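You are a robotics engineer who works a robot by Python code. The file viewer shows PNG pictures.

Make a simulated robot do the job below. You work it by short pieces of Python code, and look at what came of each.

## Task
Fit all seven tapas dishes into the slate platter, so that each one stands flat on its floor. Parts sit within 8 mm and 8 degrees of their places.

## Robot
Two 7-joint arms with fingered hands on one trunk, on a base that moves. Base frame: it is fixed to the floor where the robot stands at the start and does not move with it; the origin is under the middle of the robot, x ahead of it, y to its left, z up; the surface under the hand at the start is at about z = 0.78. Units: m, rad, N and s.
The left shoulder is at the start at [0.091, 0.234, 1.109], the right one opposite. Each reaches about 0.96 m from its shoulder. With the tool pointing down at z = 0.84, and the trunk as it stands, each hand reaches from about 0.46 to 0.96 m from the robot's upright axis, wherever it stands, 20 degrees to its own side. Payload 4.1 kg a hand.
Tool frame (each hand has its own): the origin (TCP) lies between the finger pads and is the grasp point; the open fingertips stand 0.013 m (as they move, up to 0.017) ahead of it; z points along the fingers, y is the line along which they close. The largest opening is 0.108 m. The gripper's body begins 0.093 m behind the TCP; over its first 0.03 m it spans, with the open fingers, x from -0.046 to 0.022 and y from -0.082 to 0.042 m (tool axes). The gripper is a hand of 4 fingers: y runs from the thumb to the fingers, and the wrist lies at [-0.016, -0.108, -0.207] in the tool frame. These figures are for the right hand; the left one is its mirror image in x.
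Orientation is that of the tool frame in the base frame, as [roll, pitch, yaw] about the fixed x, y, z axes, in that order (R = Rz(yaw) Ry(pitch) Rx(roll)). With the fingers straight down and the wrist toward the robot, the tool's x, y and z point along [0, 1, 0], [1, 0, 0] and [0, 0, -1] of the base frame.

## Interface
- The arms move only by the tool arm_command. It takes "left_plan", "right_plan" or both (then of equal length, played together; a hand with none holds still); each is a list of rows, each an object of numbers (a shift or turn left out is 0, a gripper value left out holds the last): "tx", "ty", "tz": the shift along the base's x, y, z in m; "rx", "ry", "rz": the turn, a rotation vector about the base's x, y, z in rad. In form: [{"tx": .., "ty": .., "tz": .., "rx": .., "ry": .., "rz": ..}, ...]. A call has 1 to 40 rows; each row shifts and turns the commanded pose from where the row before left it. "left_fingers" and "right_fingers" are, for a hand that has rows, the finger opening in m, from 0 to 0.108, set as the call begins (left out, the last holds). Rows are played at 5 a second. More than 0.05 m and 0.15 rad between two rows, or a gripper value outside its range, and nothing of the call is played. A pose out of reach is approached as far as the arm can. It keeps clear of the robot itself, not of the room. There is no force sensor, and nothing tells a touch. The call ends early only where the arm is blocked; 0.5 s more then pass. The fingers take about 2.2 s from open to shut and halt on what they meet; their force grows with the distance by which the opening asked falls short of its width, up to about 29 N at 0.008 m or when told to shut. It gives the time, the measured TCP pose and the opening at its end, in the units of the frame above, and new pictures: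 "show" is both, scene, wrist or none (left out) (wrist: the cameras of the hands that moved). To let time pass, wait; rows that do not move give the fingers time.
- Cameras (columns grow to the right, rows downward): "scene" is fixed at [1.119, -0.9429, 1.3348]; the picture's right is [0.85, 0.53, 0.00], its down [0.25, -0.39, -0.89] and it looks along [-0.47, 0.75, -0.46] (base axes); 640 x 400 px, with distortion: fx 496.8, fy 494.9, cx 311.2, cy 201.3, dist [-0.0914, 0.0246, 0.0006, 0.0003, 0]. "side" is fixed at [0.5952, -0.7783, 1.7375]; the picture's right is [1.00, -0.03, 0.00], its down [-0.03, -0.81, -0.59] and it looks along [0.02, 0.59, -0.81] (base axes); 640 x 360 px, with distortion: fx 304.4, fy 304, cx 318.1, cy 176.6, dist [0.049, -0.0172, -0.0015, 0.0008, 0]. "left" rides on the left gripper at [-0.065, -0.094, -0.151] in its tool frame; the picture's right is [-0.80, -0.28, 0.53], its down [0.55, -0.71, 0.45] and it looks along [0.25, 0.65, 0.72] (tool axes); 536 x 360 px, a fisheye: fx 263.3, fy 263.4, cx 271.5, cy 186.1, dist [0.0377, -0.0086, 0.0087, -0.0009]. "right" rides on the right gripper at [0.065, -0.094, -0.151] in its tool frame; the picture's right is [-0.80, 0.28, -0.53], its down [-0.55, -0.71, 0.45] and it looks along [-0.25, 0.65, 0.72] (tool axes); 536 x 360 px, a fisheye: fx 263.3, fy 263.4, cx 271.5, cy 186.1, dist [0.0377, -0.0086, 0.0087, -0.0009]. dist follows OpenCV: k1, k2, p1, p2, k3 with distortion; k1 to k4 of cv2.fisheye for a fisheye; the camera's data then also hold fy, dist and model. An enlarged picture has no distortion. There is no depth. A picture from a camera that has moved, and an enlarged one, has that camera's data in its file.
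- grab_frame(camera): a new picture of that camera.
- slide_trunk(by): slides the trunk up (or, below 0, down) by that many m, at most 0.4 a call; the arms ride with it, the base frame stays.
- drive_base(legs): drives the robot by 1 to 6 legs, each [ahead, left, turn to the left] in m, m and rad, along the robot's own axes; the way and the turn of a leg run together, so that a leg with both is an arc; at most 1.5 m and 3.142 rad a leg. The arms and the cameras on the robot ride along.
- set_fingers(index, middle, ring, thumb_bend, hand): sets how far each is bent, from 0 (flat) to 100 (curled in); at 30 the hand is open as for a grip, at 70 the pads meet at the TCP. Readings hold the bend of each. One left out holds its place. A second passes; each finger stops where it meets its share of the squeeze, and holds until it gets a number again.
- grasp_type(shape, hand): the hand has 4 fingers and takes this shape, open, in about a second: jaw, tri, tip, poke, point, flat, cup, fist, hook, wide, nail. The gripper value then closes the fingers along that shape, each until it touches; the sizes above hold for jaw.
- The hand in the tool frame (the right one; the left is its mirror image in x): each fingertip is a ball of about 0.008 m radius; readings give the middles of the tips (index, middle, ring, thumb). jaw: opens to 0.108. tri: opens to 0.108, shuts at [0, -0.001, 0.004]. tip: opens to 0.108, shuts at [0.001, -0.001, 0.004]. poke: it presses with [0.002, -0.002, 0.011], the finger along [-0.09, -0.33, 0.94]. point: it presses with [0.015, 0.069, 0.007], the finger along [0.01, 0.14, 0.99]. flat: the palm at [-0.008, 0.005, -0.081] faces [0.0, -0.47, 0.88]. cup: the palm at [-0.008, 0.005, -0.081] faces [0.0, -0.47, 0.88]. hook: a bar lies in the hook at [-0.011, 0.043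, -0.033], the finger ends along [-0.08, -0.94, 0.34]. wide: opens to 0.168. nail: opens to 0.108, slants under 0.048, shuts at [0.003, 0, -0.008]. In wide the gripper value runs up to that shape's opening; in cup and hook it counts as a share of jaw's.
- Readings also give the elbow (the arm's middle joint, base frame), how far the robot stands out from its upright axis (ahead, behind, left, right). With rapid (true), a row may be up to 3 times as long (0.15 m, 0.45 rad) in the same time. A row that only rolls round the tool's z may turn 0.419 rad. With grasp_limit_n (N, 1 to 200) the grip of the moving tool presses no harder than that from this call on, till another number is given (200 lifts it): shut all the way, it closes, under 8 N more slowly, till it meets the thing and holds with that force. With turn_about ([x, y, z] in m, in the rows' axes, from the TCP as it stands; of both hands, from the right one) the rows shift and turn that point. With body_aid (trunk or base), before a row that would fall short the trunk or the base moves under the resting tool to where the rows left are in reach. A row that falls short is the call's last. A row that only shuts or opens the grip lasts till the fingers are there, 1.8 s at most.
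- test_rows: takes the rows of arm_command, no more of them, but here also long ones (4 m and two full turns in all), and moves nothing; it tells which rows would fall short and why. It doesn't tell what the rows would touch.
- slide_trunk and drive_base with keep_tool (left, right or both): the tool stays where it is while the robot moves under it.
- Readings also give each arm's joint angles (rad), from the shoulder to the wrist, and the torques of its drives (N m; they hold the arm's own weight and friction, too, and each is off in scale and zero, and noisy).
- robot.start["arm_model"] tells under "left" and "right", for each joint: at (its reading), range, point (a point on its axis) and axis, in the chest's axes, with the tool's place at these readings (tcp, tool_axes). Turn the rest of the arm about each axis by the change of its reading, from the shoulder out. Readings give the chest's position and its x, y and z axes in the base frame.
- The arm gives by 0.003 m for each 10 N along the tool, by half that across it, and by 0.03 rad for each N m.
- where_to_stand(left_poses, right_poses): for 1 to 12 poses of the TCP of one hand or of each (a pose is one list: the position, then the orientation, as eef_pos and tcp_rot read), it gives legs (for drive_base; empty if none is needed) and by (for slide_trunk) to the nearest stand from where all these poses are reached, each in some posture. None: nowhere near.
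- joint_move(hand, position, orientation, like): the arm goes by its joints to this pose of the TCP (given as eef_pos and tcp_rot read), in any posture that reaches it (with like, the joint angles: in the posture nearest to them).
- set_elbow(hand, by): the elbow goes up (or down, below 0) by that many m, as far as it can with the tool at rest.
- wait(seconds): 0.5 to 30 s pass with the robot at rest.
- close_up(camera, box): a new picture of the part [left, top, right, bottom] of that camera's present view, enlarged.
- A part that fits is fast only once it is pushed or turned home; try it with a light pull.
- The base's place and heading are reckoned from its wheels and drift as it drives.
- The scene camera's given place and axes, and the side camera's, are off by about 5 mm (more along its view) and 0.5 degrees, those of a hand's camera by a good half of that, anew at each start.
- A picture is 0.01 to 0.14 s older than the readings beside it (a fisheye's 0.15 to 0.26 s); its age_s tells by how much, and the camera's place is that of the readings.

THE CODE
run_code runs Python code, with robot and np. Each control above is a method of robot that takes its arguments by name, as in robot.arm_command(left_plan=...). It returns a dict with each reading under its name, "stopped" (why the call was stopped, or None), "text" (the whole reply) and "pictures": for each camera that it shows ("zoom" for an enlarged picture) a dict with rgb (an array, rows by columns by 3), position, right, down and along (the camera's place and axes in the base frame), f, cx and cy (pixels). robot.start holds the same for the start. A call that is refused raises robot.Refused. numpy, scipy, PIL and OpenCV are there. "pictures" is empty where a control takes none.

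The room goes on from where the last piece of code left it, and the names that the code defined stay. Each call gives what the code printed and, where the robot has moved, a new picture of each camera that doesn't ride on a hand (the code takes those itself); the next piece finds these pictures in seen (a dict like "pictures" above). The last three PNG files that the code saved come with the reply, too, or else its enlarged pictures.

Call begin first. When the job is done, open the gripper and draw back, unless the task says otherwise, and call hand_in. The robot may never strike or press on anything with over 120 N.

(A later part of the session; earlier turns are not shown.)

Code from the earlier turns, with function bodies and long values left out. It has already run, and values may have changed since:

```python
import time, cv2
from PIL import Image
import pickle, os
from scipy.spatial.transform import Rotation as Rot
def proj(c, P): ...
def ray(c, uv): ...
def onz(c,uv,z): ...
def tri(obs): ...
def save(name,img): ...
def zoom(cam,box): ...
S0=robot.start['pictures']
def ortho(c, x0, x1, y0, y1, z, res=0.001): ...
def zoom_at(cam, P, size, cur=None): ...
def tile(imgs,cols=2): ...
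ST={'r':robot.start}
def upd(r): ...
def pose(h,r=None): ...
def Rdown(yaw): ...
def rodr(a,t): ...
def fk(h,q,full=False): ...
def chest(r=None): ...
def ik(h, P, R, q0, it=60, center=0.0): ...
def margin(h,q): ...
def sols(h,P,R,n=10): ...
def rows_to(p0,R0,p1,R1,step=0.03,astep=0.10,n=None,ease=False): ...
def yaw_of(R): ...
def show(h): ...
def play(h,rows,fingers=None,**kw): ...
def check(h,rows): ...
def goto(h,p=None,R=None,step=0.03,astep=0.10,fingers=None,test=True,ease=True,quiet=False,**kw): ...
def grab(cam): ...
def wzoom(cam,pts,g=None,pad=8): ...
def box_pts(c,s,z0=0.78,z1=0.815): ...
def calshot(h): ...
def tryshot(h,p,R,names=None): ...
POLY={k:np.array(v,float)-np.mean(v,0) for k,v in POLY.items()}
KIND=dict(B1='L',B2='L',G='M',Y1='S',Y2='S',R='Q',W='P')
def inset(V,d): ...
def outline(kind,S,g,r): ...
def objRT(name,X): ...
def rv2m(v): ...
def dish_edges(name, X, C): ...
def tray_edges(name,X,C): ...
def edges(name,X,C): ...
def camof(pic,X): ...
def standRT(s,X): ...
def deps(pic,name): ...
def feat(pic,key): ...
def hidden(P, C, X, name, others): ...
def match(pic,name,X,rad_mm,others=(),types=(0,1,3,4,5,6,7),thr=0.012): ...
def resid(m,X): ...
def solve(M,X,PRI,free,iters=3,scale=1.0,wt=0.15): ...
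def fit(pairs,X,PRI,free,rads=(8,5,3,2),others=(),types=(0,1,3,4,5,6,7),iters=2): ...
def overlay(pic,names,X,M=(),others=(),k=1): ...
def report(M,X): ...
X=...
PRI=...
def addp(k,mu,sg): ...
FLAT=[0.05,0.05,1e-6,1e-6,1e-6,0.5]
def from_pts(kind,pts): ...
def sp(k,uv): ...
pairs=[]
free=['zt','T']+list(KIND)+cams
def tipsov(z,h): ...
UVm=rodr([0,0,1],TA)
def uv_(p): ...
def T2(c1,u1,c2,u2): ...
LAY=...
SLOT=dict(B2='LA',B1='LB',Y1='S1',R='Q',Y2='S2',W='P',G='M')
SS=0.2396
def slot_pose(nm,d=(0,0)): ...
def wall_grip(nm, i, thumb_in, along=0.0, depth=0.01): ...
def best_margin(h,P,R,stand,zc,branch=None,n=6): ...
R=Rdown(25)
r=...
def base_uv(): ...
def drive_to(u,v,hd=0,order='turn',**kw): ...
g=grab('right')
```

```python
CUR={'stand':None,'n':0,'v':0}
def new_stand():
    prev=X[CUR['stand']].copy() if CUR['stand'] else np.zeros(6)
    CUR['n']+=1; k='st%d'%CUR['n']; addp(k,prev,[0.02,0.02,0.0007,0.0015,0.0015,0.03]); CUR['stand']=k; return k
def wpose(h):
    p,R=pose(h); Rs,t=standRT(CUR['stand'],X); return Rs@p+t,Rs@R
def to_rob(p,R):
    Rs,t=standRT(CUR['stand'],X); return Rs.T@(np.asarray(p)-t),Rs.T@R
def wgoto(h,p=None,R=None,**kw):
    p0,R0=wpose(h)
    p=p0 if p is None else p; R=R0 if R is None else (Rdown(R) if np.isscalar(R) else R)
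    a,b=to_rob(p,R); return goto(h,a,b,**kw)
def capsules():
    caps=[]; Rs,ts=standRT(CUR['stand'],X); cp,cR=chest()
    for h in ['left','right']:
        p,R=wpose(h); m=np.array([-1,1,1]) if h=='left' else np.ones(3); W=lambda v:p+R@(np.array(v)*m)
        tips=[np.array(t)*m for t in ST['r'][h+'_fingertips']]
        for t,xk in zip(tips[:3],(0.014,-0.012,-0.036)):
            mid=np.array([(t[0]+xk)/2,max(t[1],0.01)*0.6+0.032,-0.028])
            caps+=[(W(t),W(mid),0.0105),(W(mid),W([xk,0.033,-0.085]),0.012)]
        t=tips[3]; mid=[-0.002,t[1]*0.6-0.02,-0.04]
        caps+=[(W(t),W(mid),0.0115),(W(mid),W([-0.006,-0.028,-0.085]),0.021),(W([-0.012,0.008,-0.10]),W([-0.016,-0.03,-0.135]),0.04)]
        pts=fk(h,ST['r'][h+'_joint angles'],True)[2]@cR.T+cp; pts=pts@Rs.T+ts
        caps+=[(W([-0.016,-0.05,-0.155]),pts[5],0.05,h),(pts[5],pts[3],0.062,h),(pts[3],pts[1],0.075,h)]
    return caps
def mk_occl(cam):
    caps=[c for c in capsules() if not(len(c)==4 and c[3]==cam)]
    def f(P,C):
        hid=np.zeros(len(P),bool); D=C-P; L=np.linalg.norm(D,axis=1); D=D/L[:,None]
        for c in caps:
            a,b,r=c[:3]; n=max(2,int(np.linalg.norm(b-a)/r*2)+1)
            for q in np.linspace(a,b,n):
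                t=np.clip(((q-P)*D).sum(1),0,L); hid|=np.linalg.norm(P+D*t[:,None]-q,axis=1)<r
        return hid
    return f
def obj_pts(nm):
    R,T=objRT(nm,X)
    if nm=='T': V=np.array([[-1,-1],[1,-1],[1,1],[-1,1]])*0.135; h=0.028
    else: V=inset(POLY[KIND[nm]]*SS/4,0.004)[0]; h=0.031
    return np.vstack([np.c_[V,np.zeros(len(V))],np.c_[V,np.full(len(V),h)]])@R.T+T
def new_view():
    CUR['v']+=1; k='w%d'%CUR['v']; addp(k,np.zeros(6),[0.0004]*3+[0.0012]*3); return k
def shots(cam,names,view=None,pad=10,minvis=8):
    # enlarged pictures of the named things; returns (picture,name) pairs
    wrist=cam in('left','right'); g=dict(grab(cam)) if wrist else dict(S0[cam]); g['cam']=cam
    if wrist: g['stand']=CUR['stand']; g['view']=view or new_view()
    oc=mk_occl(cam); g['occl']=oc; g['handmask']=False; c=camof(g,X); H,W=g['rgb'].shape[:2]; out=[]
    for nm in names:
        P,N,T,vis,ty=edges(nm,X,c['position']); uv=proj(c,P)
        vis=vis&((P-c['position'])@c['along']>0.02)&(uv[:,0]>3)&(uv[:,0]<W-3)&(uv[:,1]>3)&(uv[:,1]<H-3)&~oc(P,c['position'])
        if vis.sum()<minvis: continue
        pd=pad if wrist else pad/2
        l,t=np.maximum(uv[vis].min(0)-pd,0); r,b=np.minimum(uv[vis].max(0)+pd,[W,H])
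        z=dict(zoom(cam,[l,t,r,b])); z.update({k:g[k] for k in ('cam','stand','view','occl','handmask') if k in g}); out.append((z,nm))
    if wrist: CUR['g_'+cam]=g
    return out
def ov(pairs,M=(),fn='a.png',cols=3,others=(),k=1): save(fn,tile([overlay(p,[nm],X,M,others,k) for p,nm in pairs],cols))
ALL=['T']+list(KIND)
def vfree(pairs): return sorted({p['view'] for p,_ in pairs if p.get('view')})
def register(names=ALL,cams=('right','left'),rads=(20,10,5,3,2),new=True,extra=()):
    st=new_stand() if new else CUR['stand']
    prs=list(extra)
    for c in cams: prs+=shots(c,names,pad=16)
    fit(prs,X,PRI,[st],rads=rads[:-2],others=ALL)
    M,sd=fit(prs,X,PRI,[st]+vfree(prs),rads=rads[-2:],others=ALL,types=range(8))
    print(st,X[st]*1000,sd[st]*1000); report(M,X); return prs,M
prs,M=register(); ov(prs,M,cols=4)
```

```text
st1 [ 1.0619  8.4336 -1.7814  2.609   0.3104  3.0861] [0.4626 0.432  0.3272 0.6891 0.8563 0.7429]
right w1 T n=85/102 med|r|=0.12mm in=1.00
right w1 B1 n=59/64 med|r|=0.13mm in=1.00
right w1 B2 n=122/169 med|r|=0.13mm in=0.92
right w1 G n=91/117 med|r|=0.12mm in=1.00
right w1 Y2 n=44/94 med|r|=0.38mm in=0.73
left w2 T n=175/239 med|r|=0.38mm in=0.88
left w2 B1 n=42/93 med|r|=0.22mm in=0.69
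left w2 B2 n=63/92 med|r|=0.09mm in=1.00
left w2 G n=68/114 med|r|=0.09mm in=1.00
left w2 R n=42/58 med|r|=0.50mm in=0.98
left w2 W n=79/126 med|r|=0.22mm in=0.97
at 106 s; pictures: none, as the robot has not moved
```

View /workdir/runs/start0/a.png

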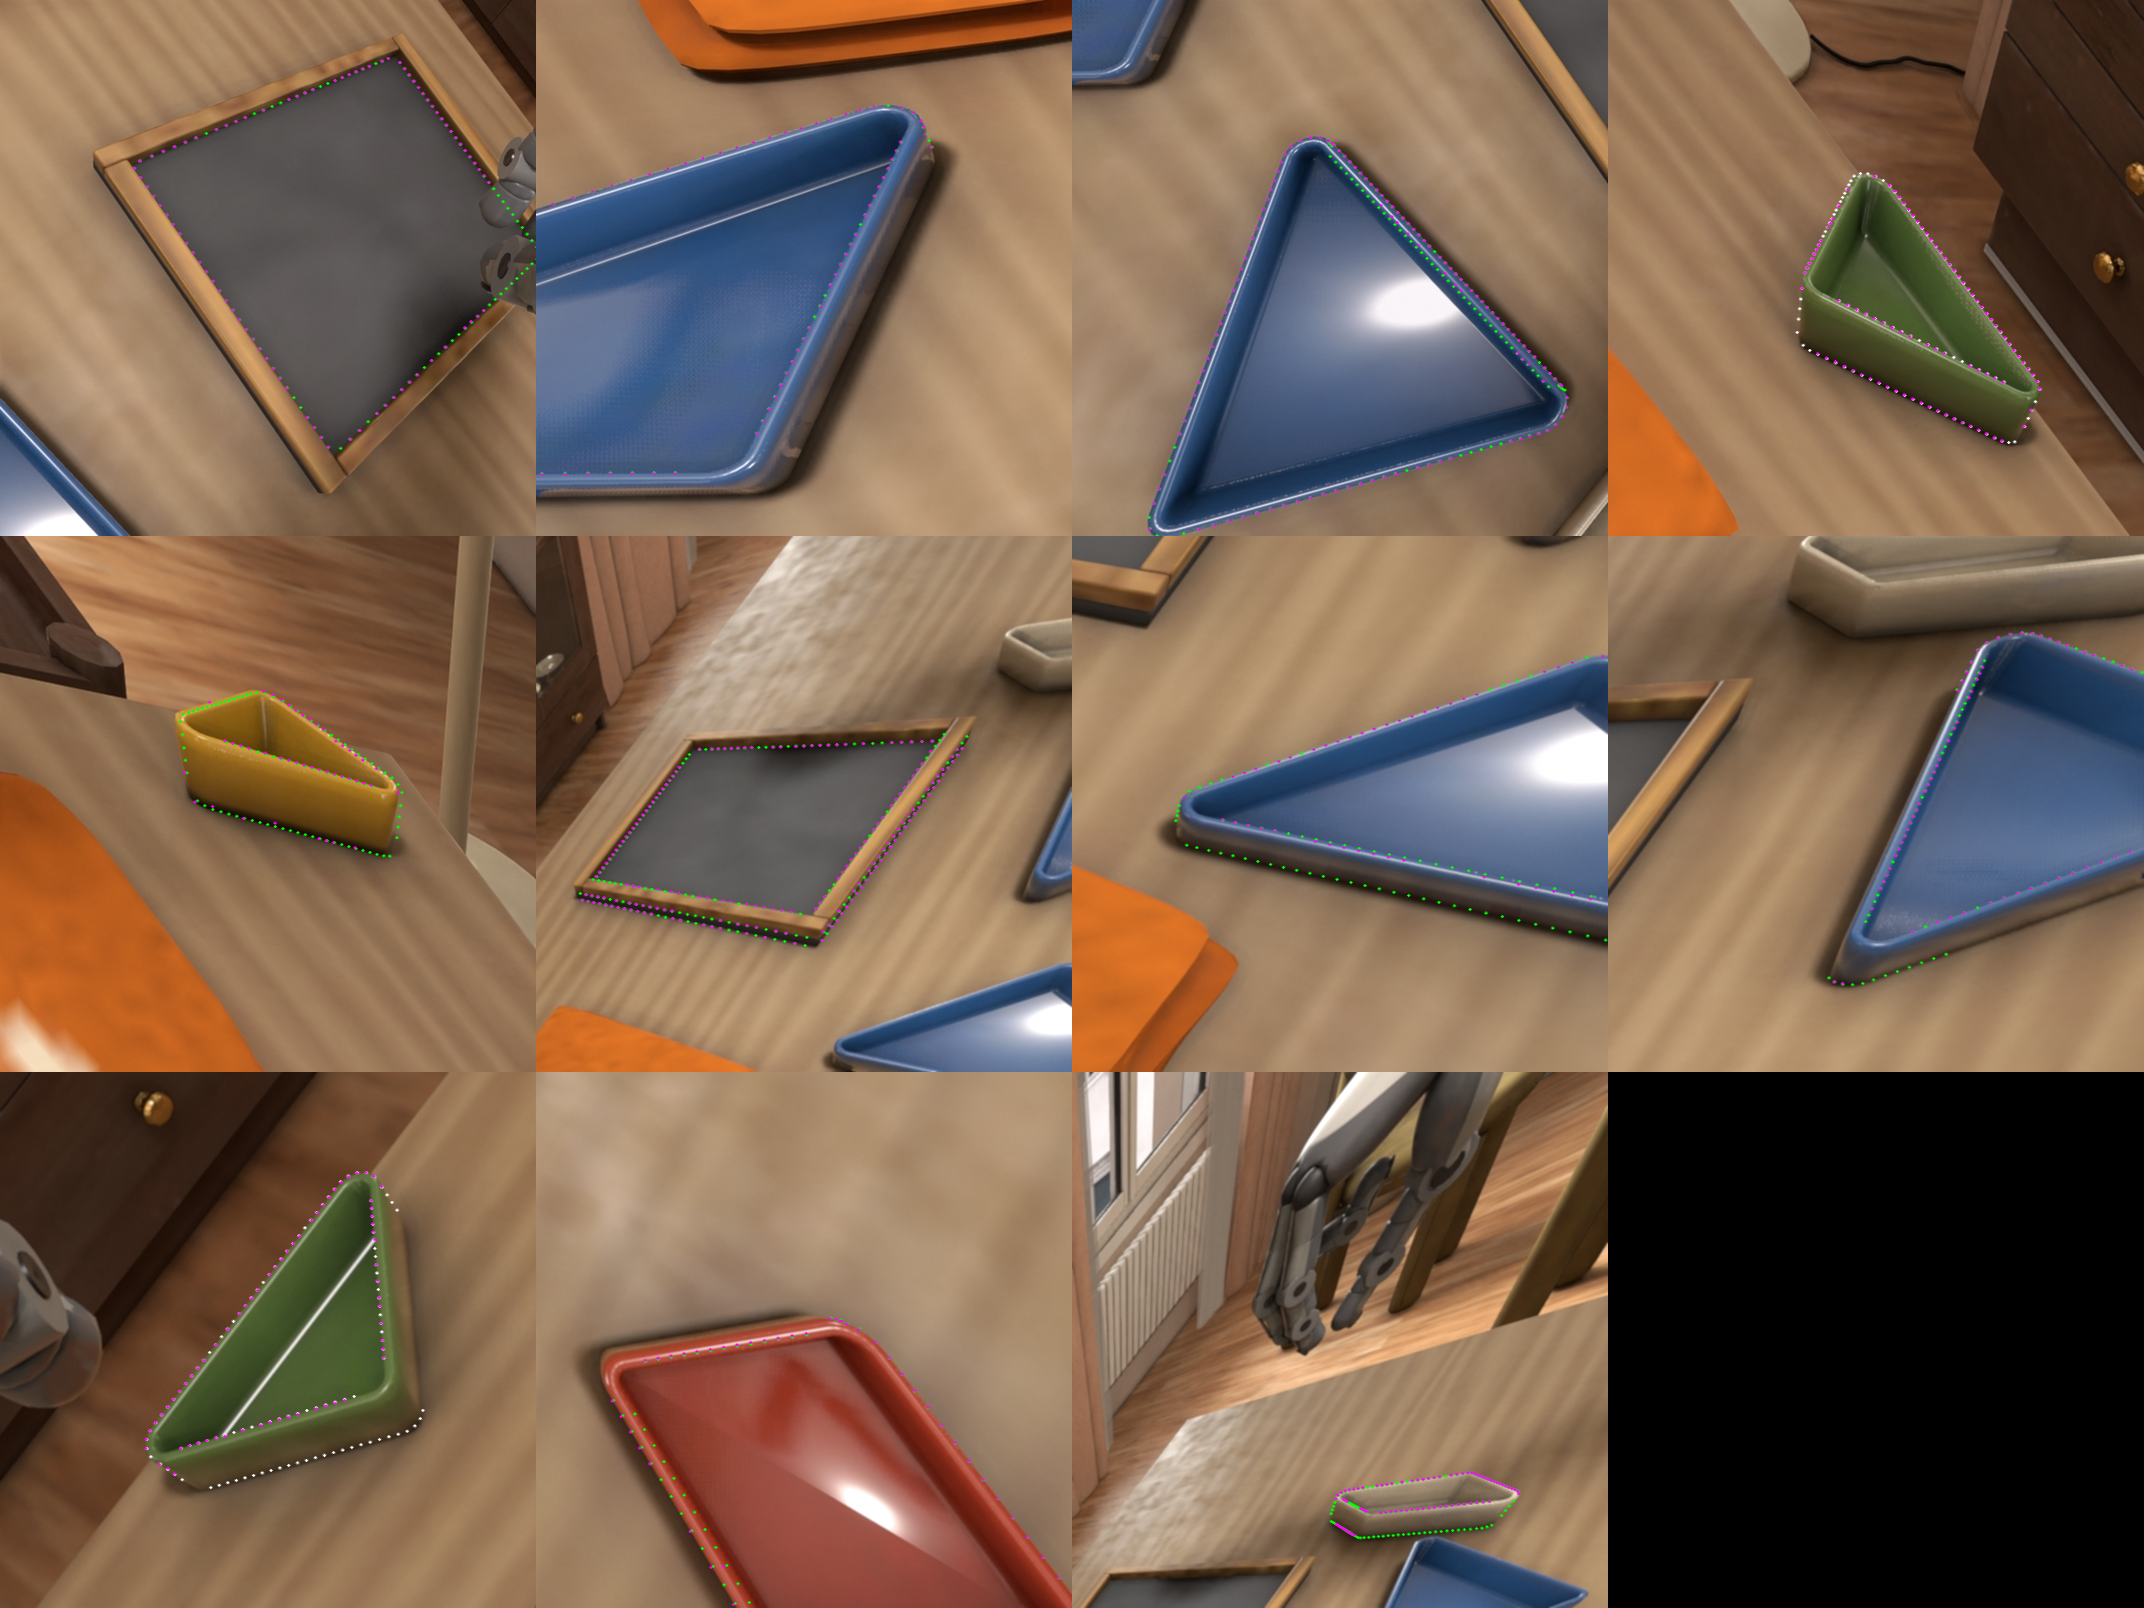

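```python
_save=save
def save(name,img):
    s=min(1,1700/max(img.shape[:2]))
    if s<1: img=cv2.resize(img,None,fx=s,fy=s,interpolation=cv2.INTER_AREA)
    Image.fromarray(np.ascontiguousarray(img)).save(name)
def UV(u,v,z): return UVm@np.array([u,v,z])
more=list(prs)
for p,yw in [(UV(0.76,-0.50,0.93),60),(UV(0.80,-0.52,0.92),110),(UV(0.62,-0.60,0.92),130),(UV(0.60,-0.40,0.90),90),(UV(0.66,-0.58,0.90),20)]:
    if wgoto('right',p,yw) is None: continue
    upd(robot.wait(seconds=0.5)); more+=shots('right',['T','B1','B2','W','G','R','Y1'])
pairs2=pairs+more
PRI['st1']=(np.zeros(6),np.array([0.02,0.02,0.0003,0.0008,0.0008,0.03]))
t=time.time()
M,sd=fit(pairs2,X,PRI,free+['tshape','shape','st1']+vfree(pairs2),rads=(4,2,1.5),iters=2,types=range(8),others=ALL)
print(time.time()-t)
for k in free+['tshape','shape','st1']: print(k,X[k]*1000,sd[k]*1000)
for v in vfree(pairs2): print(v,X[v]*1000)
```

```text
right pos [ 0.8339 -0.3689  0.9319] yaw 59.66 zaxis [ 0.0013 -0.0038 -1.    ] open 0.0043 q [ 0.75  1.12 -0.87  1.82  1.34 -0.87 -0.12] elb [0.5226, -0.6834, 1.1751] t 108.4
right pos [ 0.8774 -0.3813  0.9205] yaw 109.97 zaxis [-0.0021 -0.0001 -1.    ] open 0.0043 q [ 1.    0.84 -0.82  1.11  1.86 -1.47 -1.41] elb [0.5987, -0.5765, 1.1776] t 111.5
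right pos [ 0.713  -0.4908  0.921 ] yaw 129.91 zaxis [ 0.0008 -0.004  -1.    ] open 0.0043 q [ 0.69  1.25 -0.77  1.71  2.01 -1.5  -1.59] elb [0.4932, -0.7181, 1.2025] t 114.4
right pos [ 0.6591 -0.2991  0.9029] yaw 89.56 zaxis [ 0.001  -0.0056 -1.    ] open 0.0043 q [ 0.61  1.13 -0.91  2.21  1.34 -0.92 -0.34] elb [0.4936, -0.6982, 1.1484] t 117.9
right pos [ 0.7497 -0.4618  0.901 ] yaw 19.55 zaxis [-0.0012 -0.0015 -1.    ] open 0.0043 q [ 0.21  1.16 -0.57  2.14  0.61 -1.01  0.78] elb [0.395, -0.7433, 1.1176] t 121.9
31.820844650268555
zt [779.5297] [1.6065]
T [ 854.869  -299.3318    0.        0.        0.      173.9052] [0.3183 0.3366 0.001  0.001  0.001  0.9404]
B1 [  533.6869  -153.8057     0.         0.         0.     -2814.4824] [0.36   0.3568 0.001  0.001  0.001  1.106 ]
B2 [ 607.5162 -396.7879    0.        0.        0.     1864.8042] [0.285  0.281  0.001  0.001  0.001  0.9732]
G [ 964.2061  144.4277    0.        0.        0.     1741.8369] [0.5843 0.6154 0.001  0.001  0.001  1.8856]
Y1 [  345.9935   310.2194     0.         0.         0.     -2840.8686] [0.7655 0.7441 0.001  0.001  0.001  9.8048]
Y2 [884.7057 399.9936   0.       0.       0.     -33.8117] [0.7803 0.8172 0.001  0.001  0.001  7.9644]
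R [ 390.7952  160.6648    0.        0.        0.     -351.6945] [0.6135 0.5935 0.001  0.001  0.001  4.36  ]
W [ 710.9154 -553.6562    0.        0.        0.      176.9972] [0.3216 0.3029 0.001  0.001  0.001  1.2742]
cam_scene [ 2.354   1.264  -1.4302  1.9245  3.0817 -7.2376] [0.7658 1.4107 0.957  0.2944 0.8309 0.4684]
cam_side [-1.3198 -1.5462  1.8521  0.5173  0.5601 -0.9918] [0.7573 1.1895 1.3763 0.6738 0.7506 0.7663]
cam_left [ 2.9522  0.9951  4.0165  1.3269 -2.2378  1.5666] [0.9233 0.8346 1.162  0.8475 0.892  0.8526]
cam_right [-1.4106  0.2879  1.7206  0.2625 -2.245   2.9821] [0.8647 0.7371 1.1363 0.6199 0.5933 0.7325]
tshape [120.7747 134.9468  13.6348  28.3236] [0.1148 0.1239 0.2118 0.2713]
shape [240.1338   1.2106   9.9553  30.8989   2.4252   0.7481   4.0254  10.6082   8.5186   1.9584] [0.4561 0.0869 0.0622 0.2382 0.2868 0.4909 0.0681 0.2352 1.7525 0.1497]
st1 [ 0.4725  7.6324 -0.4229  0.4504  0.829   2.9489] [0.3759 0.3936 0.1881 0.4798 0.5045 0.6142]
v0 [0.1084 0.8644 0.4479 2.7931 0.4579 1.4506]
v1 [-0.2675  0.3818  0.1605  0.8996  1.1212 -0.2003]
v10 [ 0.3546 -0.1091 -0.8217  0.1509 -0.1656  0.6473]
v11 [ 0.1074  0.1804  0.2618 -1.1858  0.1729 -1.1393]
v12 [-0.1956  0.5471  0.3906 -0.3955 -0.5646  0.1486]
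v2 [ 0.0214 -0.1715 -0.2189 -0.5967  0.2004  1.2838]
v3 [ 0.2484  0.2076 -0.4888  0.5272 -0.2464  0.5981]
v4 [-0.4482 -0.3163 -0.1961 -0.7324  1.1164  0.1862]
v5 [ 0.4831 -0.5952  0.3048 -1.0443 -2.1578 -2.0983]
v6 [-0.1981 -0.4937 -0.2425 -1.16    0.0978 -0.64  ]
v7 [-0.2116  0.167   1.19    0.6737  0.7387 -0.2039]
v8 [ 0.1969 -0.4144  0.2326 -0.6476 -1.1696  0.159 ]
v9 [-0.2076 -0.2677 -0.2643 -0.249   1.6895  0.0316]
w1 [ 0.6325  0.481  -1.6654 -0.8558 -0.0009  0.3147]
w2 [ 0.2512 -0.2375  0.3702  1.2721 -0.9225  0.2658]
w3 [-0.3433  0.2824 -0.7648 -0.7975  0.1701  0.6731]
w4 [-0.0956  0.5388  0.5731  0.9412  1.3635  0.0319]
w5 [-0.0197  0.1904  0.4805  1.3364  0.3973 -0.1858]
w6 [-0.0197 -1.0908  0.2282 -0.9354 -0.2243 -1.5464]
w7 [-0.4045 -0.1617  0.0266 -0.6254  0.7742 -0.0853]
at 122 s; pictures: scene, side, 280_zoom.png, 281_zoom.png, 282_zoom.png
```

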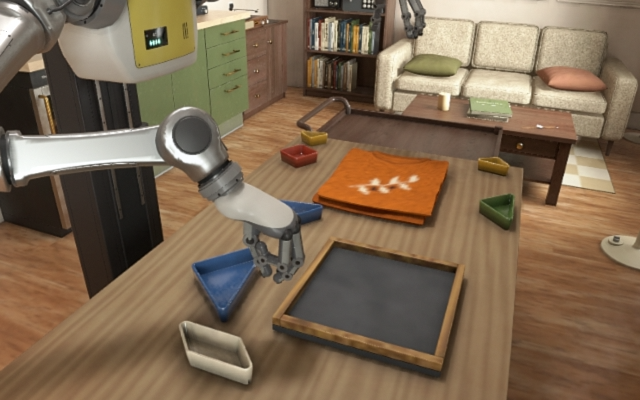

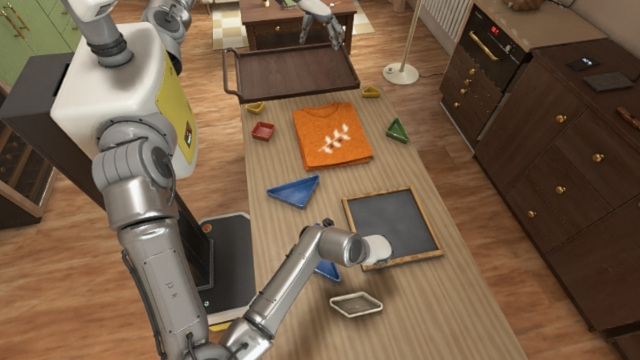

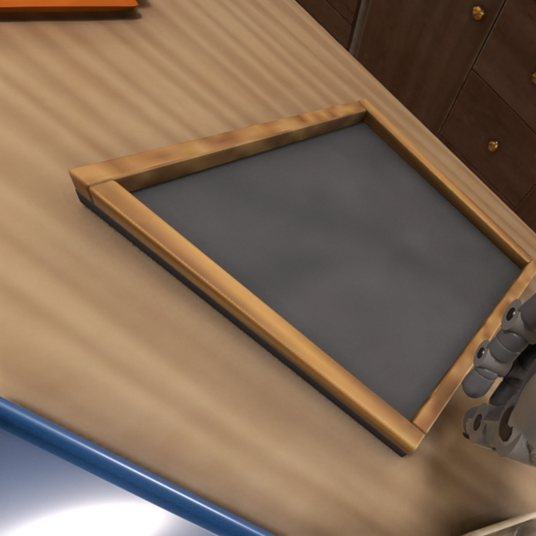

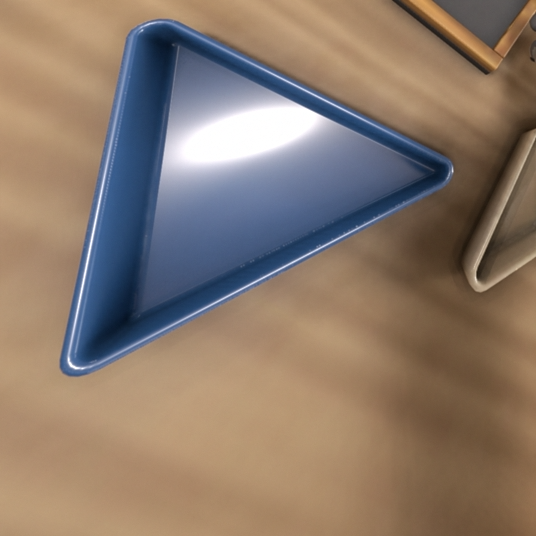

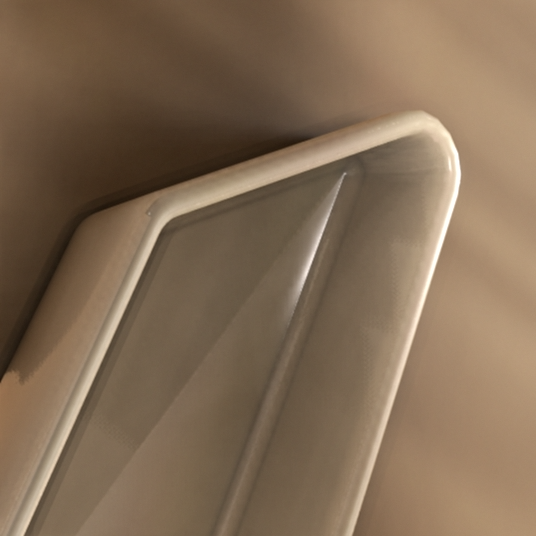

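```python
SS=0.2401
pickle.dump((X,PRI),open('X.pkl','wb'))
for k in ALL: PRI[k]=(X[k].copy(),np.array(FLAT))
def grip_world(nm,i,ti,along=0.0,depth=0.010,tilt=0.0):
    g,Rg=wall_grip(nm,i,ti,along,depth); R,T=objRT(nm,X)
    # tilt>0: the fingers end up lower than the thumb
    return R@g+T, R@Rg@rodr([1,0,0],np.radians(tilt))
def tips_in(nm,h):
    p,R=wpose(h); Ro,To=objRT(nm,X); return (np.array(ST['r'][h+'_fingertips'])@R.T+p-To)@Ro
def err(h,P,R):
    p,r=wpose(h); print('  off mm',(p-P)*1000,'deg',np.degrees(Rot.from_matrix(r@R.T).as_rotvec()))
P,R=grip_world('B2',0,True,depth=0.010); print(P,yaw_of(R))
print((Rdown(0)@rodr([1,0,0],np.radians(10)))@np.array([0,0.01,0]))
wgoto('right',P+[0,0,0.06],R,fingers=0.026)
wgoto('right',P+[0,0,0.025],R,step=0.012); err('right',P+[0,0,0.025],R)
prs=shots('right',['B2'])+shots('scene',['B2'])+shots('side',['B2'])
print(tips_in('B2','right')*1000)
save('a.png',tile([overlay(dict(p,rgb=tipsov2),[nm],X) if False else overlay(p,[nm],X) for p,nm in prs],3))
```

```text
[ 0.6423 -0.3863  0.8038] 16.845410192018377
[ 0.0098  0.     -0.0017]
right pos [ 0.6413 -0.3927  0.8648] yaw 16.97 zaxis [ 0.0071 -0.0041 -1.    ] open 0.0261 q [ 0.04  0.98 -0.68  2.37  0.21 -1.23  0.97] elb [0.3427, -0.7148, 1.0437] t 124.2
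right pos [ 0.6423 -0.3933  0.8289] yaw 16.46 zaxis [-0.0024  0.0024 -1.    ] open 0.0261 q [ 0.02  0.95 -0.71  2.28  0.16 -1.15  0.97] elb [0.3349, -0.7075, 1.0349] t 125.5
  off mm [ 0.7978  0.1184 -0.2641] deg [ 0.164   0.1845 -0.2208]
[[  8.8124 -59.0401  45.0195]
 [ -9.4884 -58.3715  45.8537]
 [-27.5043 -29.0429 108.2539]
 [ -0.6256 -15.5069  46.5825]]
at 126 s; pictures: scene, side, a.png
```

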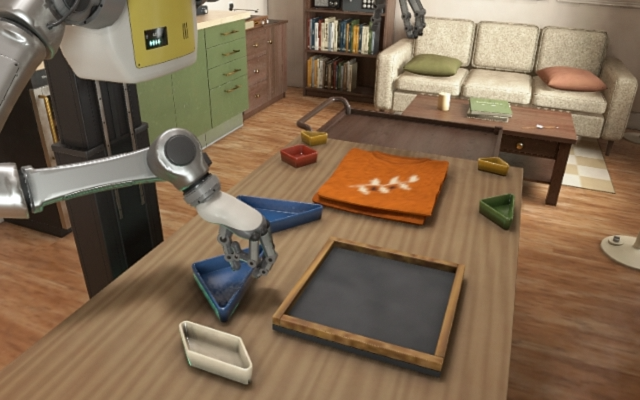

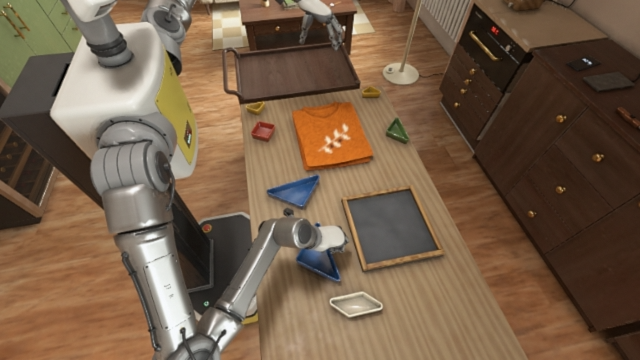

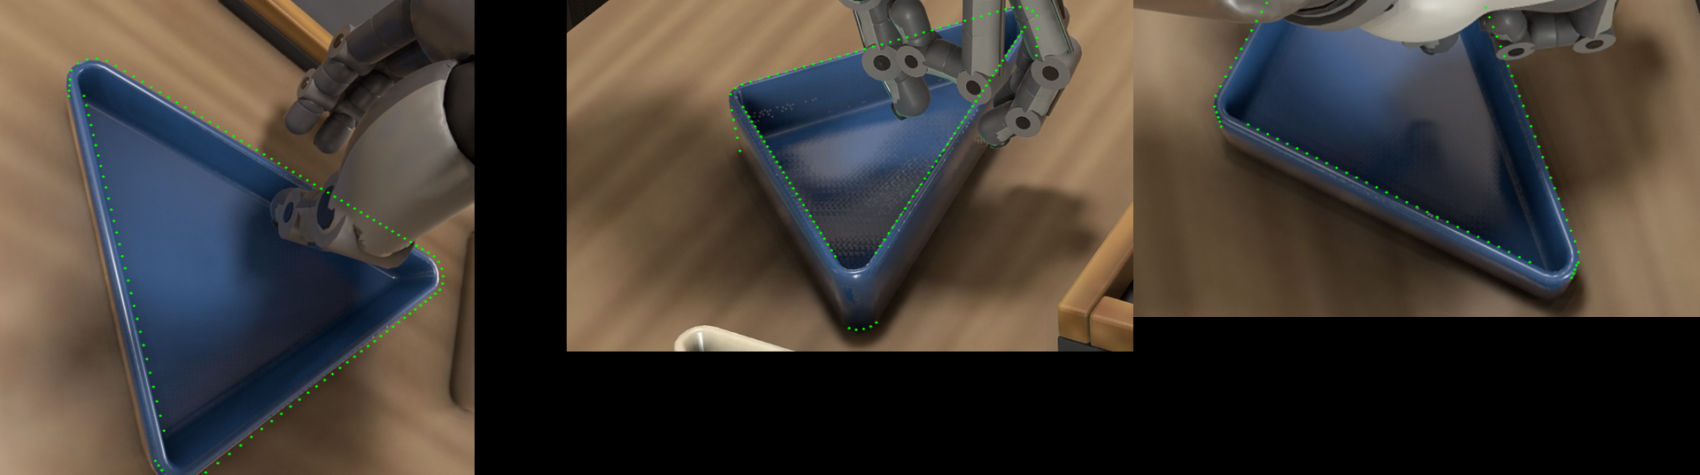

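```python
def true_tool(h,view):
    # tool pose corrected by the view's fitted offset (which turns about the camera)
    p,R=pose(h); e=X[view]; m=np.array([-1,1,1]) if h=='left' else np.ones(3)
    c=p+R@(np.array([0.065,-0.094,-0.151])*m); dR=rv2m(e[3:])
    p=c+e[:3]+dR@(p-c); R=dR@R; Rs,t=standRT(CUR['stand'],X); return Rs@p+t,Rs@R
LOOSE=np.array([0.0012]*3+[0.003]*3)
def hand_fix(h,names,prs=None):
    prs=prs or shots(h,names); v=prs[0][0]['view']; PRI[v]=(np.zeros(6),LOOSE)
    M,sd=fit(prs,X,PRI,[v],rads=(5,3,2,1.5),others=ALL,types=range(8))
    p,R=true_tool(h,v); p0,R0=wpose(h)
    print('  hand fix mm',(p-p0)*1000,'deg',np.degrees(Rot.from_matrix(R@R0.T).as_rotvec()),[(m['name'],len(m['idx']),round(float(np.median(np.abs(resid(m,X)/m['ppm']))),2)) for m in M])
    return p,R,prs,M
def rel(h,d=(0,0,0),rv=(0,0,0),about=None,step=0.01,astep=0.05,ease=True,n=None,fingers=None,quiet=True,**kw):
    # relative move in world axes
    Rs,_=standRT(CUR['stand'],X); d=np.array(d,float); rv=np.array(rv,float)
    if about is not None:
        p,_=wpose(h); a=p-np.asarray(about); d=d+rv2m(rv)@a-a
    rows=rows_to(np.zeros(3),np.eye(3),Rs.T@d,rv2m(Rs.T@rv),step,astep,n=n,ease=ease)
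    r=play(h,rows,fingers,**kw)
    if not quiet: show(h)
    return r
p,Rr,prs,M=hand_fix('right',['B2','T'])
ov(prs,M)
```

```text
hand fix mm [ 0.352  -0.6645  2.3186] deg [ 0.0101 -0.1186  0.0081] [('B2', 89, 0.05), ('T', 81, 0.05)]
at 126 s; pictures: a.png
```

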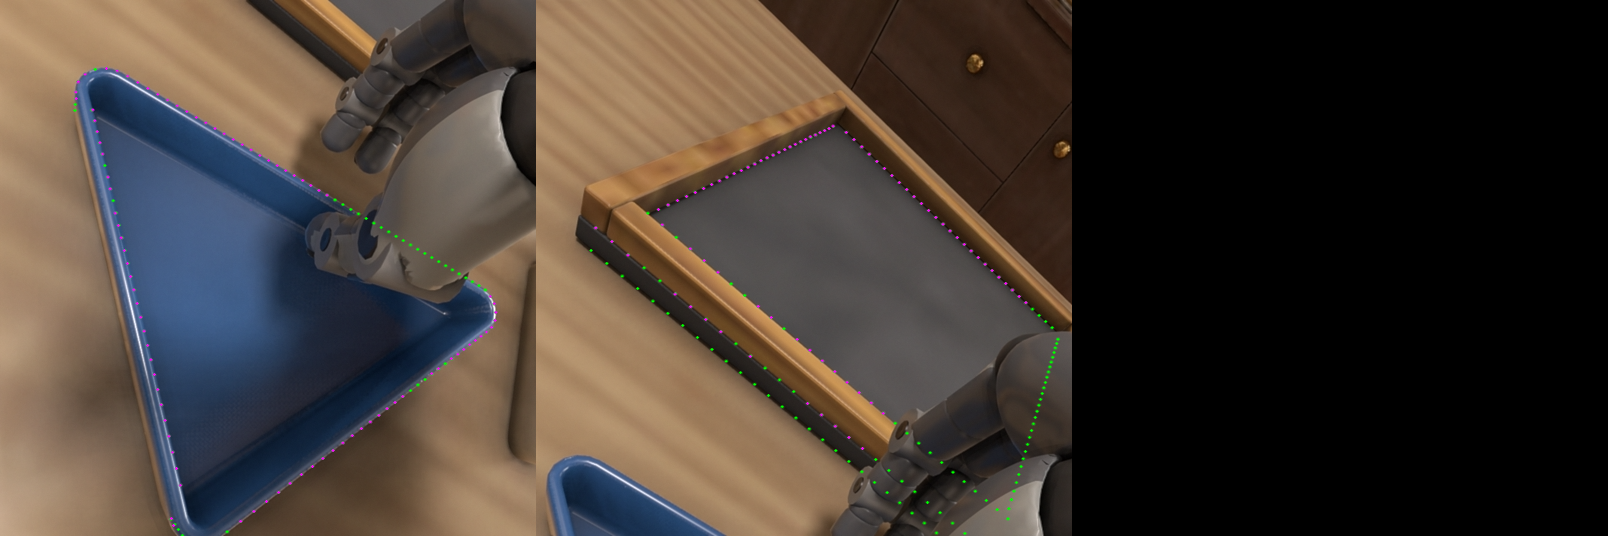

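```python
def rv_to(R1,R0): return Rot.from_matrix(R1@R0.T).as_rotvec()
rel('right',P-p,rv_to(R,Rr),step=0.008)
p,Rr,prs,M=hand_fix('right',['B2','T']); print((p-P)*1000,np.degrees(rv_to(Rr,R)))
r=play('right',[{}]*2,fingers=0.0); upd(robot.wait(seconds=0.7))
print(ST['r']['right_opening'],ST['r']['right_fingertips'],ST['r']['right_bend']); tq0=np.array(ST['r']['right_joint torques'])
a=[z['rgb'] for z,_ in shots('right',['B2'])+shots('scene',['B2'])]
rel('right',[0,0,0.02],step=0.005); upd(robot.wait(seconds=0.7))
print(ST['r']['right_opening'],ST['r']['right_fingertips'],ST['r']['right_bend']); print(np.array(ST['r']['right_joint torques'])-tq0)
a+=[z['rgb'] for z,_ in shots('right',['B2'])+shots('scene',['B2'],pad=30)]
save('a.png',tile(a))
```

```text
hand fix mm [-1.1891 -1.213   2.1862] deg [ 0.0253 -0.1072  0.0042] [('B2', 88, 0.07), ('T', 84, 0.08)]
[-2.0144 -0.8872 -0.2764] [ 0.1346  0.0608 -0.2165]
0.0 [[0.0088, 0.0052, 0.0044], [-0.0098, 0.005, 0.0044], [-0.0262, -0.0041, -0.0699], [0.0014, -0.0088, 0.0031]] [70.0, 71.0, 100.0, 69.0]
0.0 [[0.0088, 0.0052, 0.0044], [-0.0106, 0.0044, 0.004], [-0.0275, -0.0044, -0.0719], [0.0005, -0.0096, 0.003]] [70.0, 71.0, 100.0, 69.0]
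[ 0.5   0.21 -0.24  0.89 -0.08  0.01  0.  ]
at 132 s; pictures: scene, side, a.png
```

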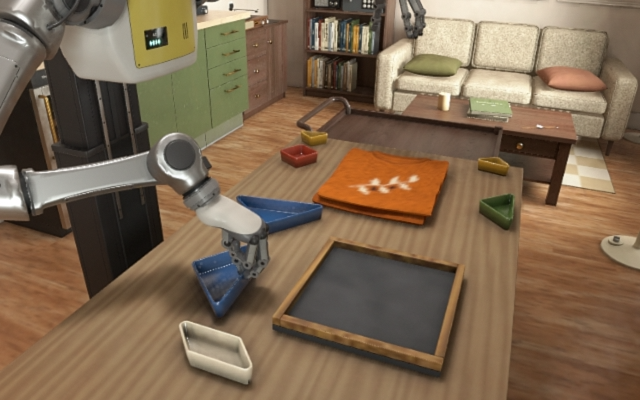

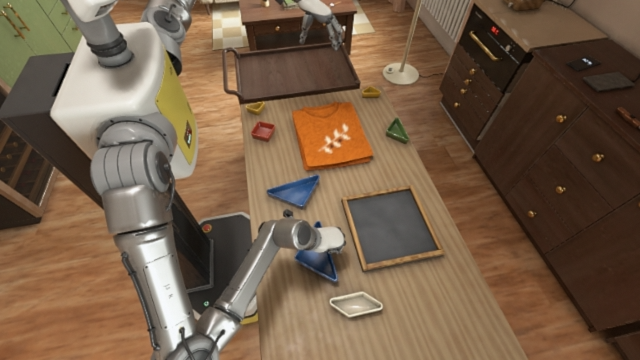

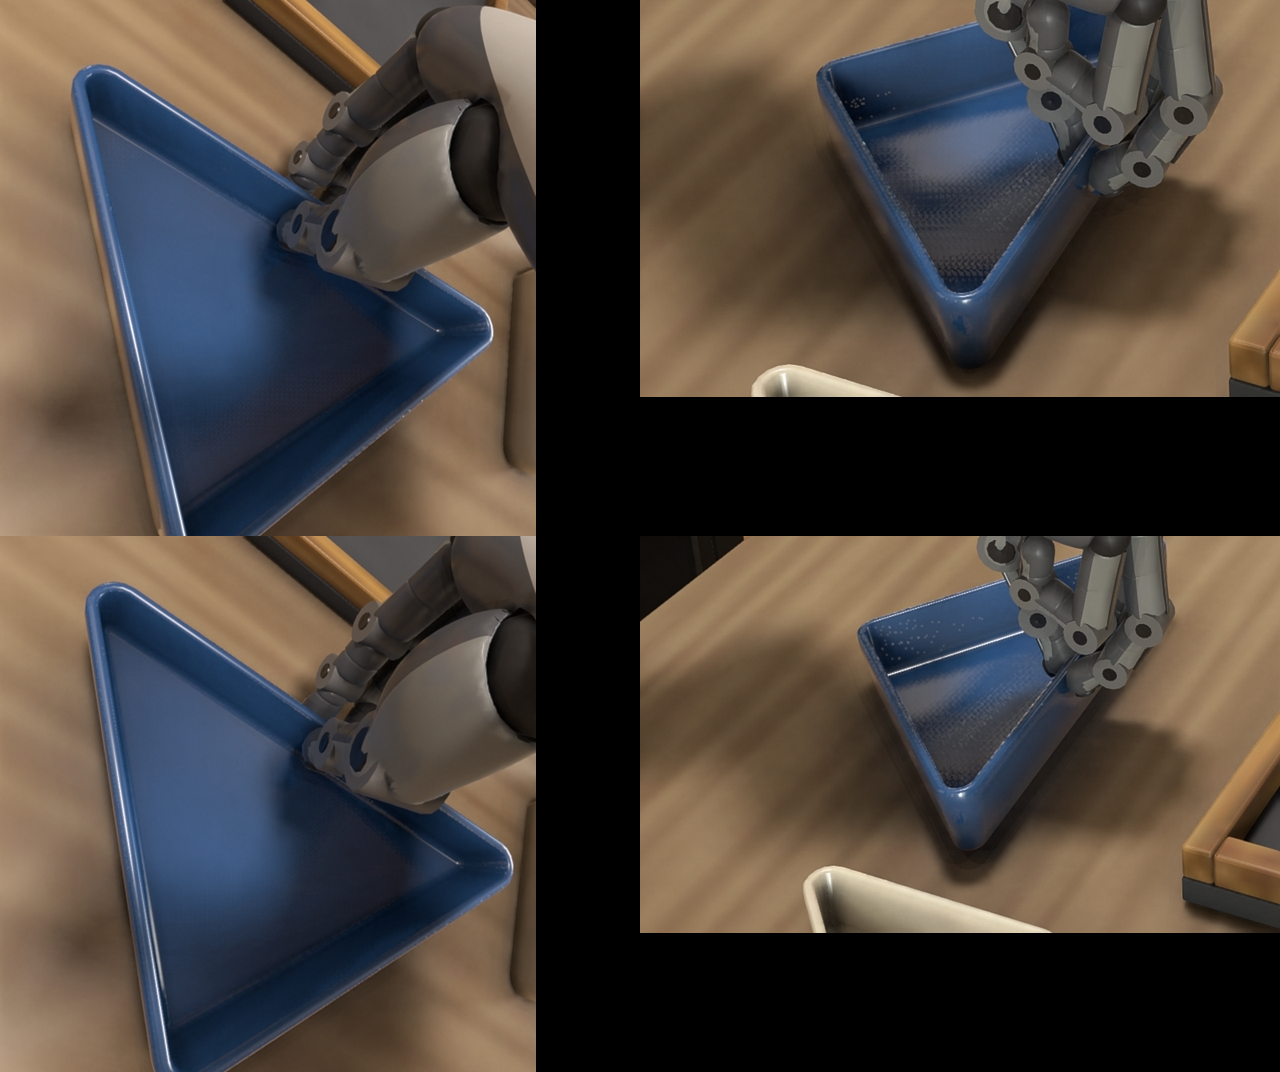

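```python
FREE6=np.array([0.02,0.02,0.02,0.2,0.2,0.3])
def set_obj(nm,R,T):
    z=R[:,2]; ax=np.cross([0,0,1],z); s=np.linalg.norm(ax); rv=ax/max(s,1e-12)*np.arctan2(s,z[2]); Ry=rv2m(rv).T@R
    X[nm][:]=[T[0],T[1],T[2]-X['zt'][0],rv[0],rv[1],np.arctan2(Ry[1,0],Ry[0,0])]
HOLD={}
def tilt_of(nm):
    R,T=objRT(nm,X); V=outline(KIND[nm],SS,0.0032,(0.008,)*3)[0]; z=(np.c_[V,np.zeros(len(V))]@R.T+T)[:,2]-X['zt'][0]
    return 'tilt about dish x,y (deg) %s; bottom height mm %.1f..%.1f'%(np.round(np.degrees(np.r_[X[nm][3:5],0]@rodr([0,0,1],X[nm][5]))[:2],2),z.min()*1000,z.max()*1000)
def measure(nm,h,refs=('T',),cams=('scene','side'),rads=(6,4,2.5,1.5),predict=True,other=None,verbose=True,pad=14):
    if predict and nm in HOLD:
        p,R=wpose(h); a,b=HOLD[nm]; set_obj(nm,R@a,p+R@b)
    PRI[nm]=(X[nm].copy(),FREE6)
    prs=shots(h,[nm]+list(refs),pad=pad); v=prs[0][0]['view']; PRI[v]=(np.zeros(6),LOOSE); vs=[v]
    for c in cams: prs+=shots(c,[nm],pad=pad)
    if other:
        o=shots(other,[nm]+list(refs),pad=pad)
        if o: PRI[o[0][0]['view']]=(np.zeros(6),LOOSE); vs.append(o[0][0]['view']); prs+=o
    if len(rads)>2: fit(prs,X,PRI,[nm]+vs,rads=rads[:-2],others=ALL)
    M,sd=fit(prs,X,PRI,[nm]+vs,rads=rads[-2:],others=ALL,types=range(8))
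    p,R=wpose(h); Ro,To=objRT(nm,X); HOLD[nm]=(R.T@Ro,R.T@(To-p))
    if verbose:
        print(' ',[(m['pic']['cam'],m['name'],'%d/%d'%(len(m['idx']),m['nvis']),round(float(np.median(np.abs(resid(m,X)/m['ppm']))),2)) for m in M],'sd',sd[nm]*1000,'view',X[v]*1000)
        pt,Rt=true_tool(h,v)
        print(' ',nm,tilt_of(nm)); print('  tips in dish mm',np.round((np.array(ST['r'][h+'_fingertips'])@Rt.T+pt-To)@Ro*1000,1)[[0,1,3]].tolist())
    return prs,M
R0_,T0_=objRT('B2',X); B2start=(R0_,T0_)
g=np.array([0,-0.037,0.021]); Rn=R0_@rodr([1,0,0],np.radians(-8)); set_obj('B2',Rn,T0_+R0_@g+[0,0,0.019]-Rn@g)
prs,M=measure('B2','right',rads=(10,6,4,2.5,1.5),predict=False); ov(prs,M,cols=2)
```

```text
[('right', 'B2', '93/100', 0.06), ('right', 'T', '91/112', 0.08), ('scene', 'B2', '60/95', 0.15), ('side', 'B2', '36/49', 0.14)] sd [0.1403 0.2795 0.2186 4.5603 4.2666 1.7059] view [-1.2528 -0.89    1.3334  1.2233 -0.921  -0.5482]
  B2 tilt about dish x,y (deg) [-5.54 -0.24]; bottom height mm -0.2..10.7
  tips in dish mm [[8.7, -41.8, 27.1], [-10.7, -42.2, 27.5], [-0.4, -27.7, 29.8]]
at 132 s; pictures: a.png
```

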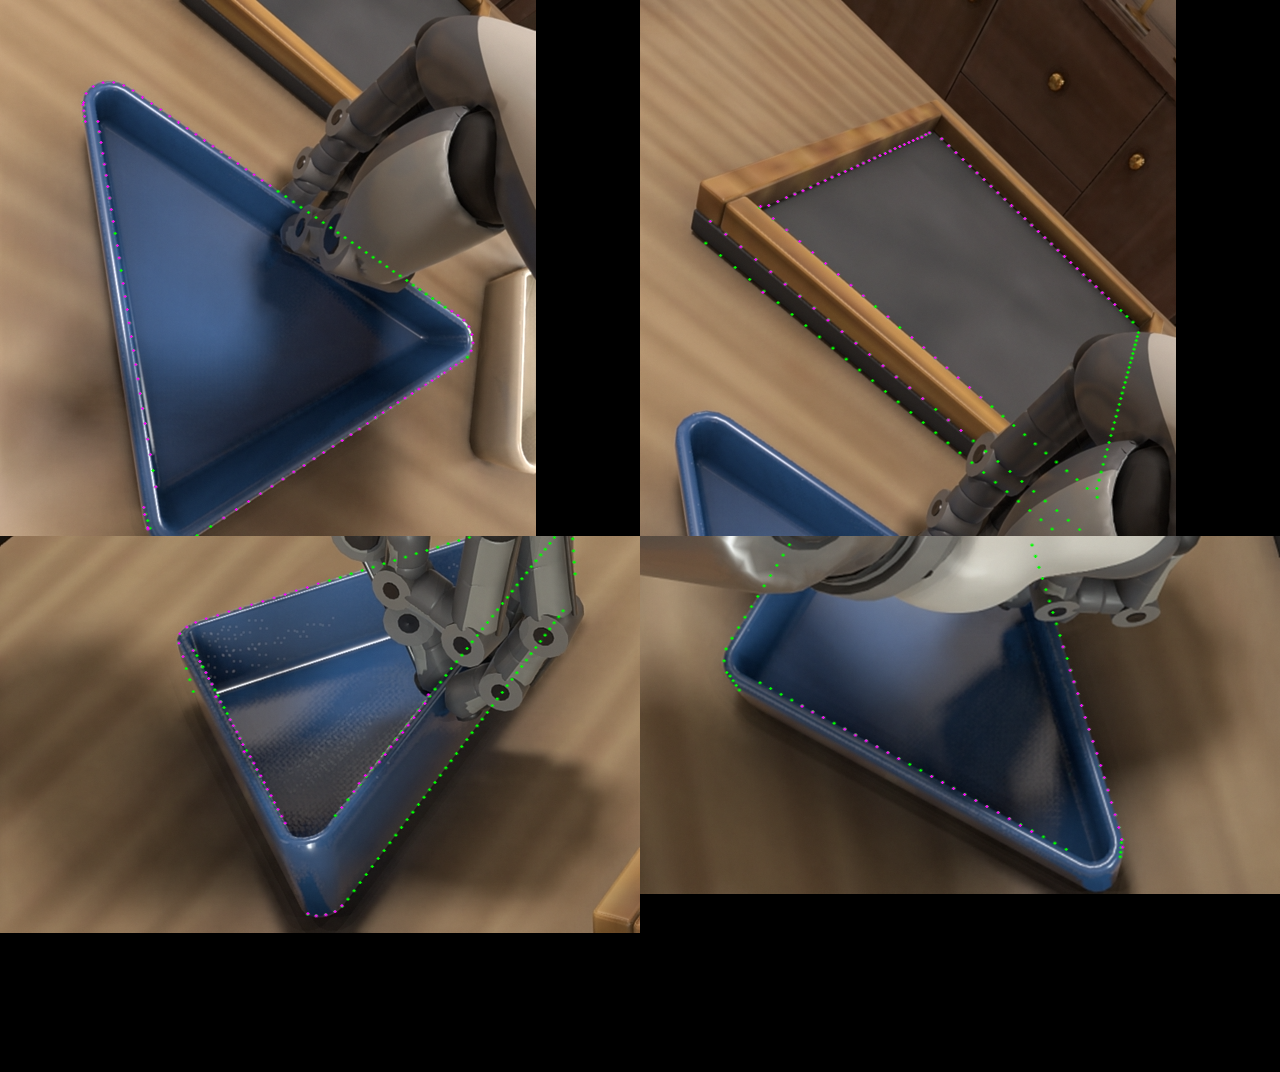

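```python
rel('right',[0,0,-0.0105],step=0.004)
prs,M=measure('B2','right',rads=(10,6,4,2.5,1.5),predict=False)
print(ST['r']['right_fingertips'])
p,_=wpose('right'); z=zoom_at('scene',p,0.05); z['cam']='scene'; a=[z['rgb']]
play('right',[{}]*2,fingers=0.026); upd(robot.wait(seconds=0.5))
z=zoom_at('scene',p,0.05); a.append(z['rgb'])
save('a.png',cv2.resize(np.hstack(a),None,fx=1.3,fy=1.3,interpolation=cv2.INTER_CUBIC))
def locate(nm,cams=('scene','side'),hands=(),refs=('T',),inside=False,rads=(8,5,3,2,1.5),six=False,pad=14):
    X[nm][2:5]=[X['tshape'][2] if inside else 0,0,0]; PRI[nm]=(X[nm].copy(),FREE6 if six else np.array(FLAT)); prs=[];vs=[]
    for c in cams: prs+=shots(c,[nm],pad=pad)
    for h in hands:
        o=shots(h,[nm]+[r for r in refs if r!=nm],pad=pad)
        if o: PRI[o[0][0]['view']]=(np.zeros(6),LOOSE); vs.append(o[0][0]['view']); prs+=o
    fit(prs,X,PRI,[nm]+vs,rads=rads[:-2],others=ALL)
    M,sd=fit(prs,X,PRI,[nm]+vs,rads=rads[-2:],others=ALL,types=range(8))
    print(' ',nm,X[nm]*1000,[(m['pic']['cam'],m['name'],'%d/%d'%(len(m['idx']),m['nvis']),round(float(np.median(np.abs(resid(m,X)/m['ppm']))),2)) for m in M],'sd',sd[nm]*1000)
    HOLD.pop(nm,None); return prs,M
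prs,M=locate('B2',hands=['right'])
```

```text
[('right', 'B2', '81/92', 0.06), ('right', 'T', '86/112', 0.08), ('scene', 'B2', '64/78', 0.1), ('side', 'B2', '43/48', 0.06)] sd [0.1409 0.2827 0.204  4.2    4.3753 1.6821] view [ 0.4572 -0.0275  0.0448 -0.7067 -0.6984 -1.0787]
  B2 tilt about dish x,y (deg) [-1.07 -0.2 ]; bottom height mm -0.2..2.2
  tips in dish mm [[8.7, -43.0, 26.2], [-10.8, -43.3, 26.6], [0.4, -29.1, 27.9]]
[[0.0088, 0.0052, 0.0044], [-0.0106, 0.0044, 0.004], [-0.0275, -0.0044, -0.0719], [0.0013, -0.0092, 0.003]]
  B2 [ 603.6854 -396.2584    0.        0.        0.     1814.4131] [('scene', 'B2', '65/75', 0.16), ('side', 'B2', '43/51', 0.05), ('right', 'B2', '83/94', 0.05), ('right', 'T', '79/111', 0.06)] sd [0.1317 0.1578 0.001  0.001  0.001  1.4648]
at 136 s; pictures: scene, side, a.png
```

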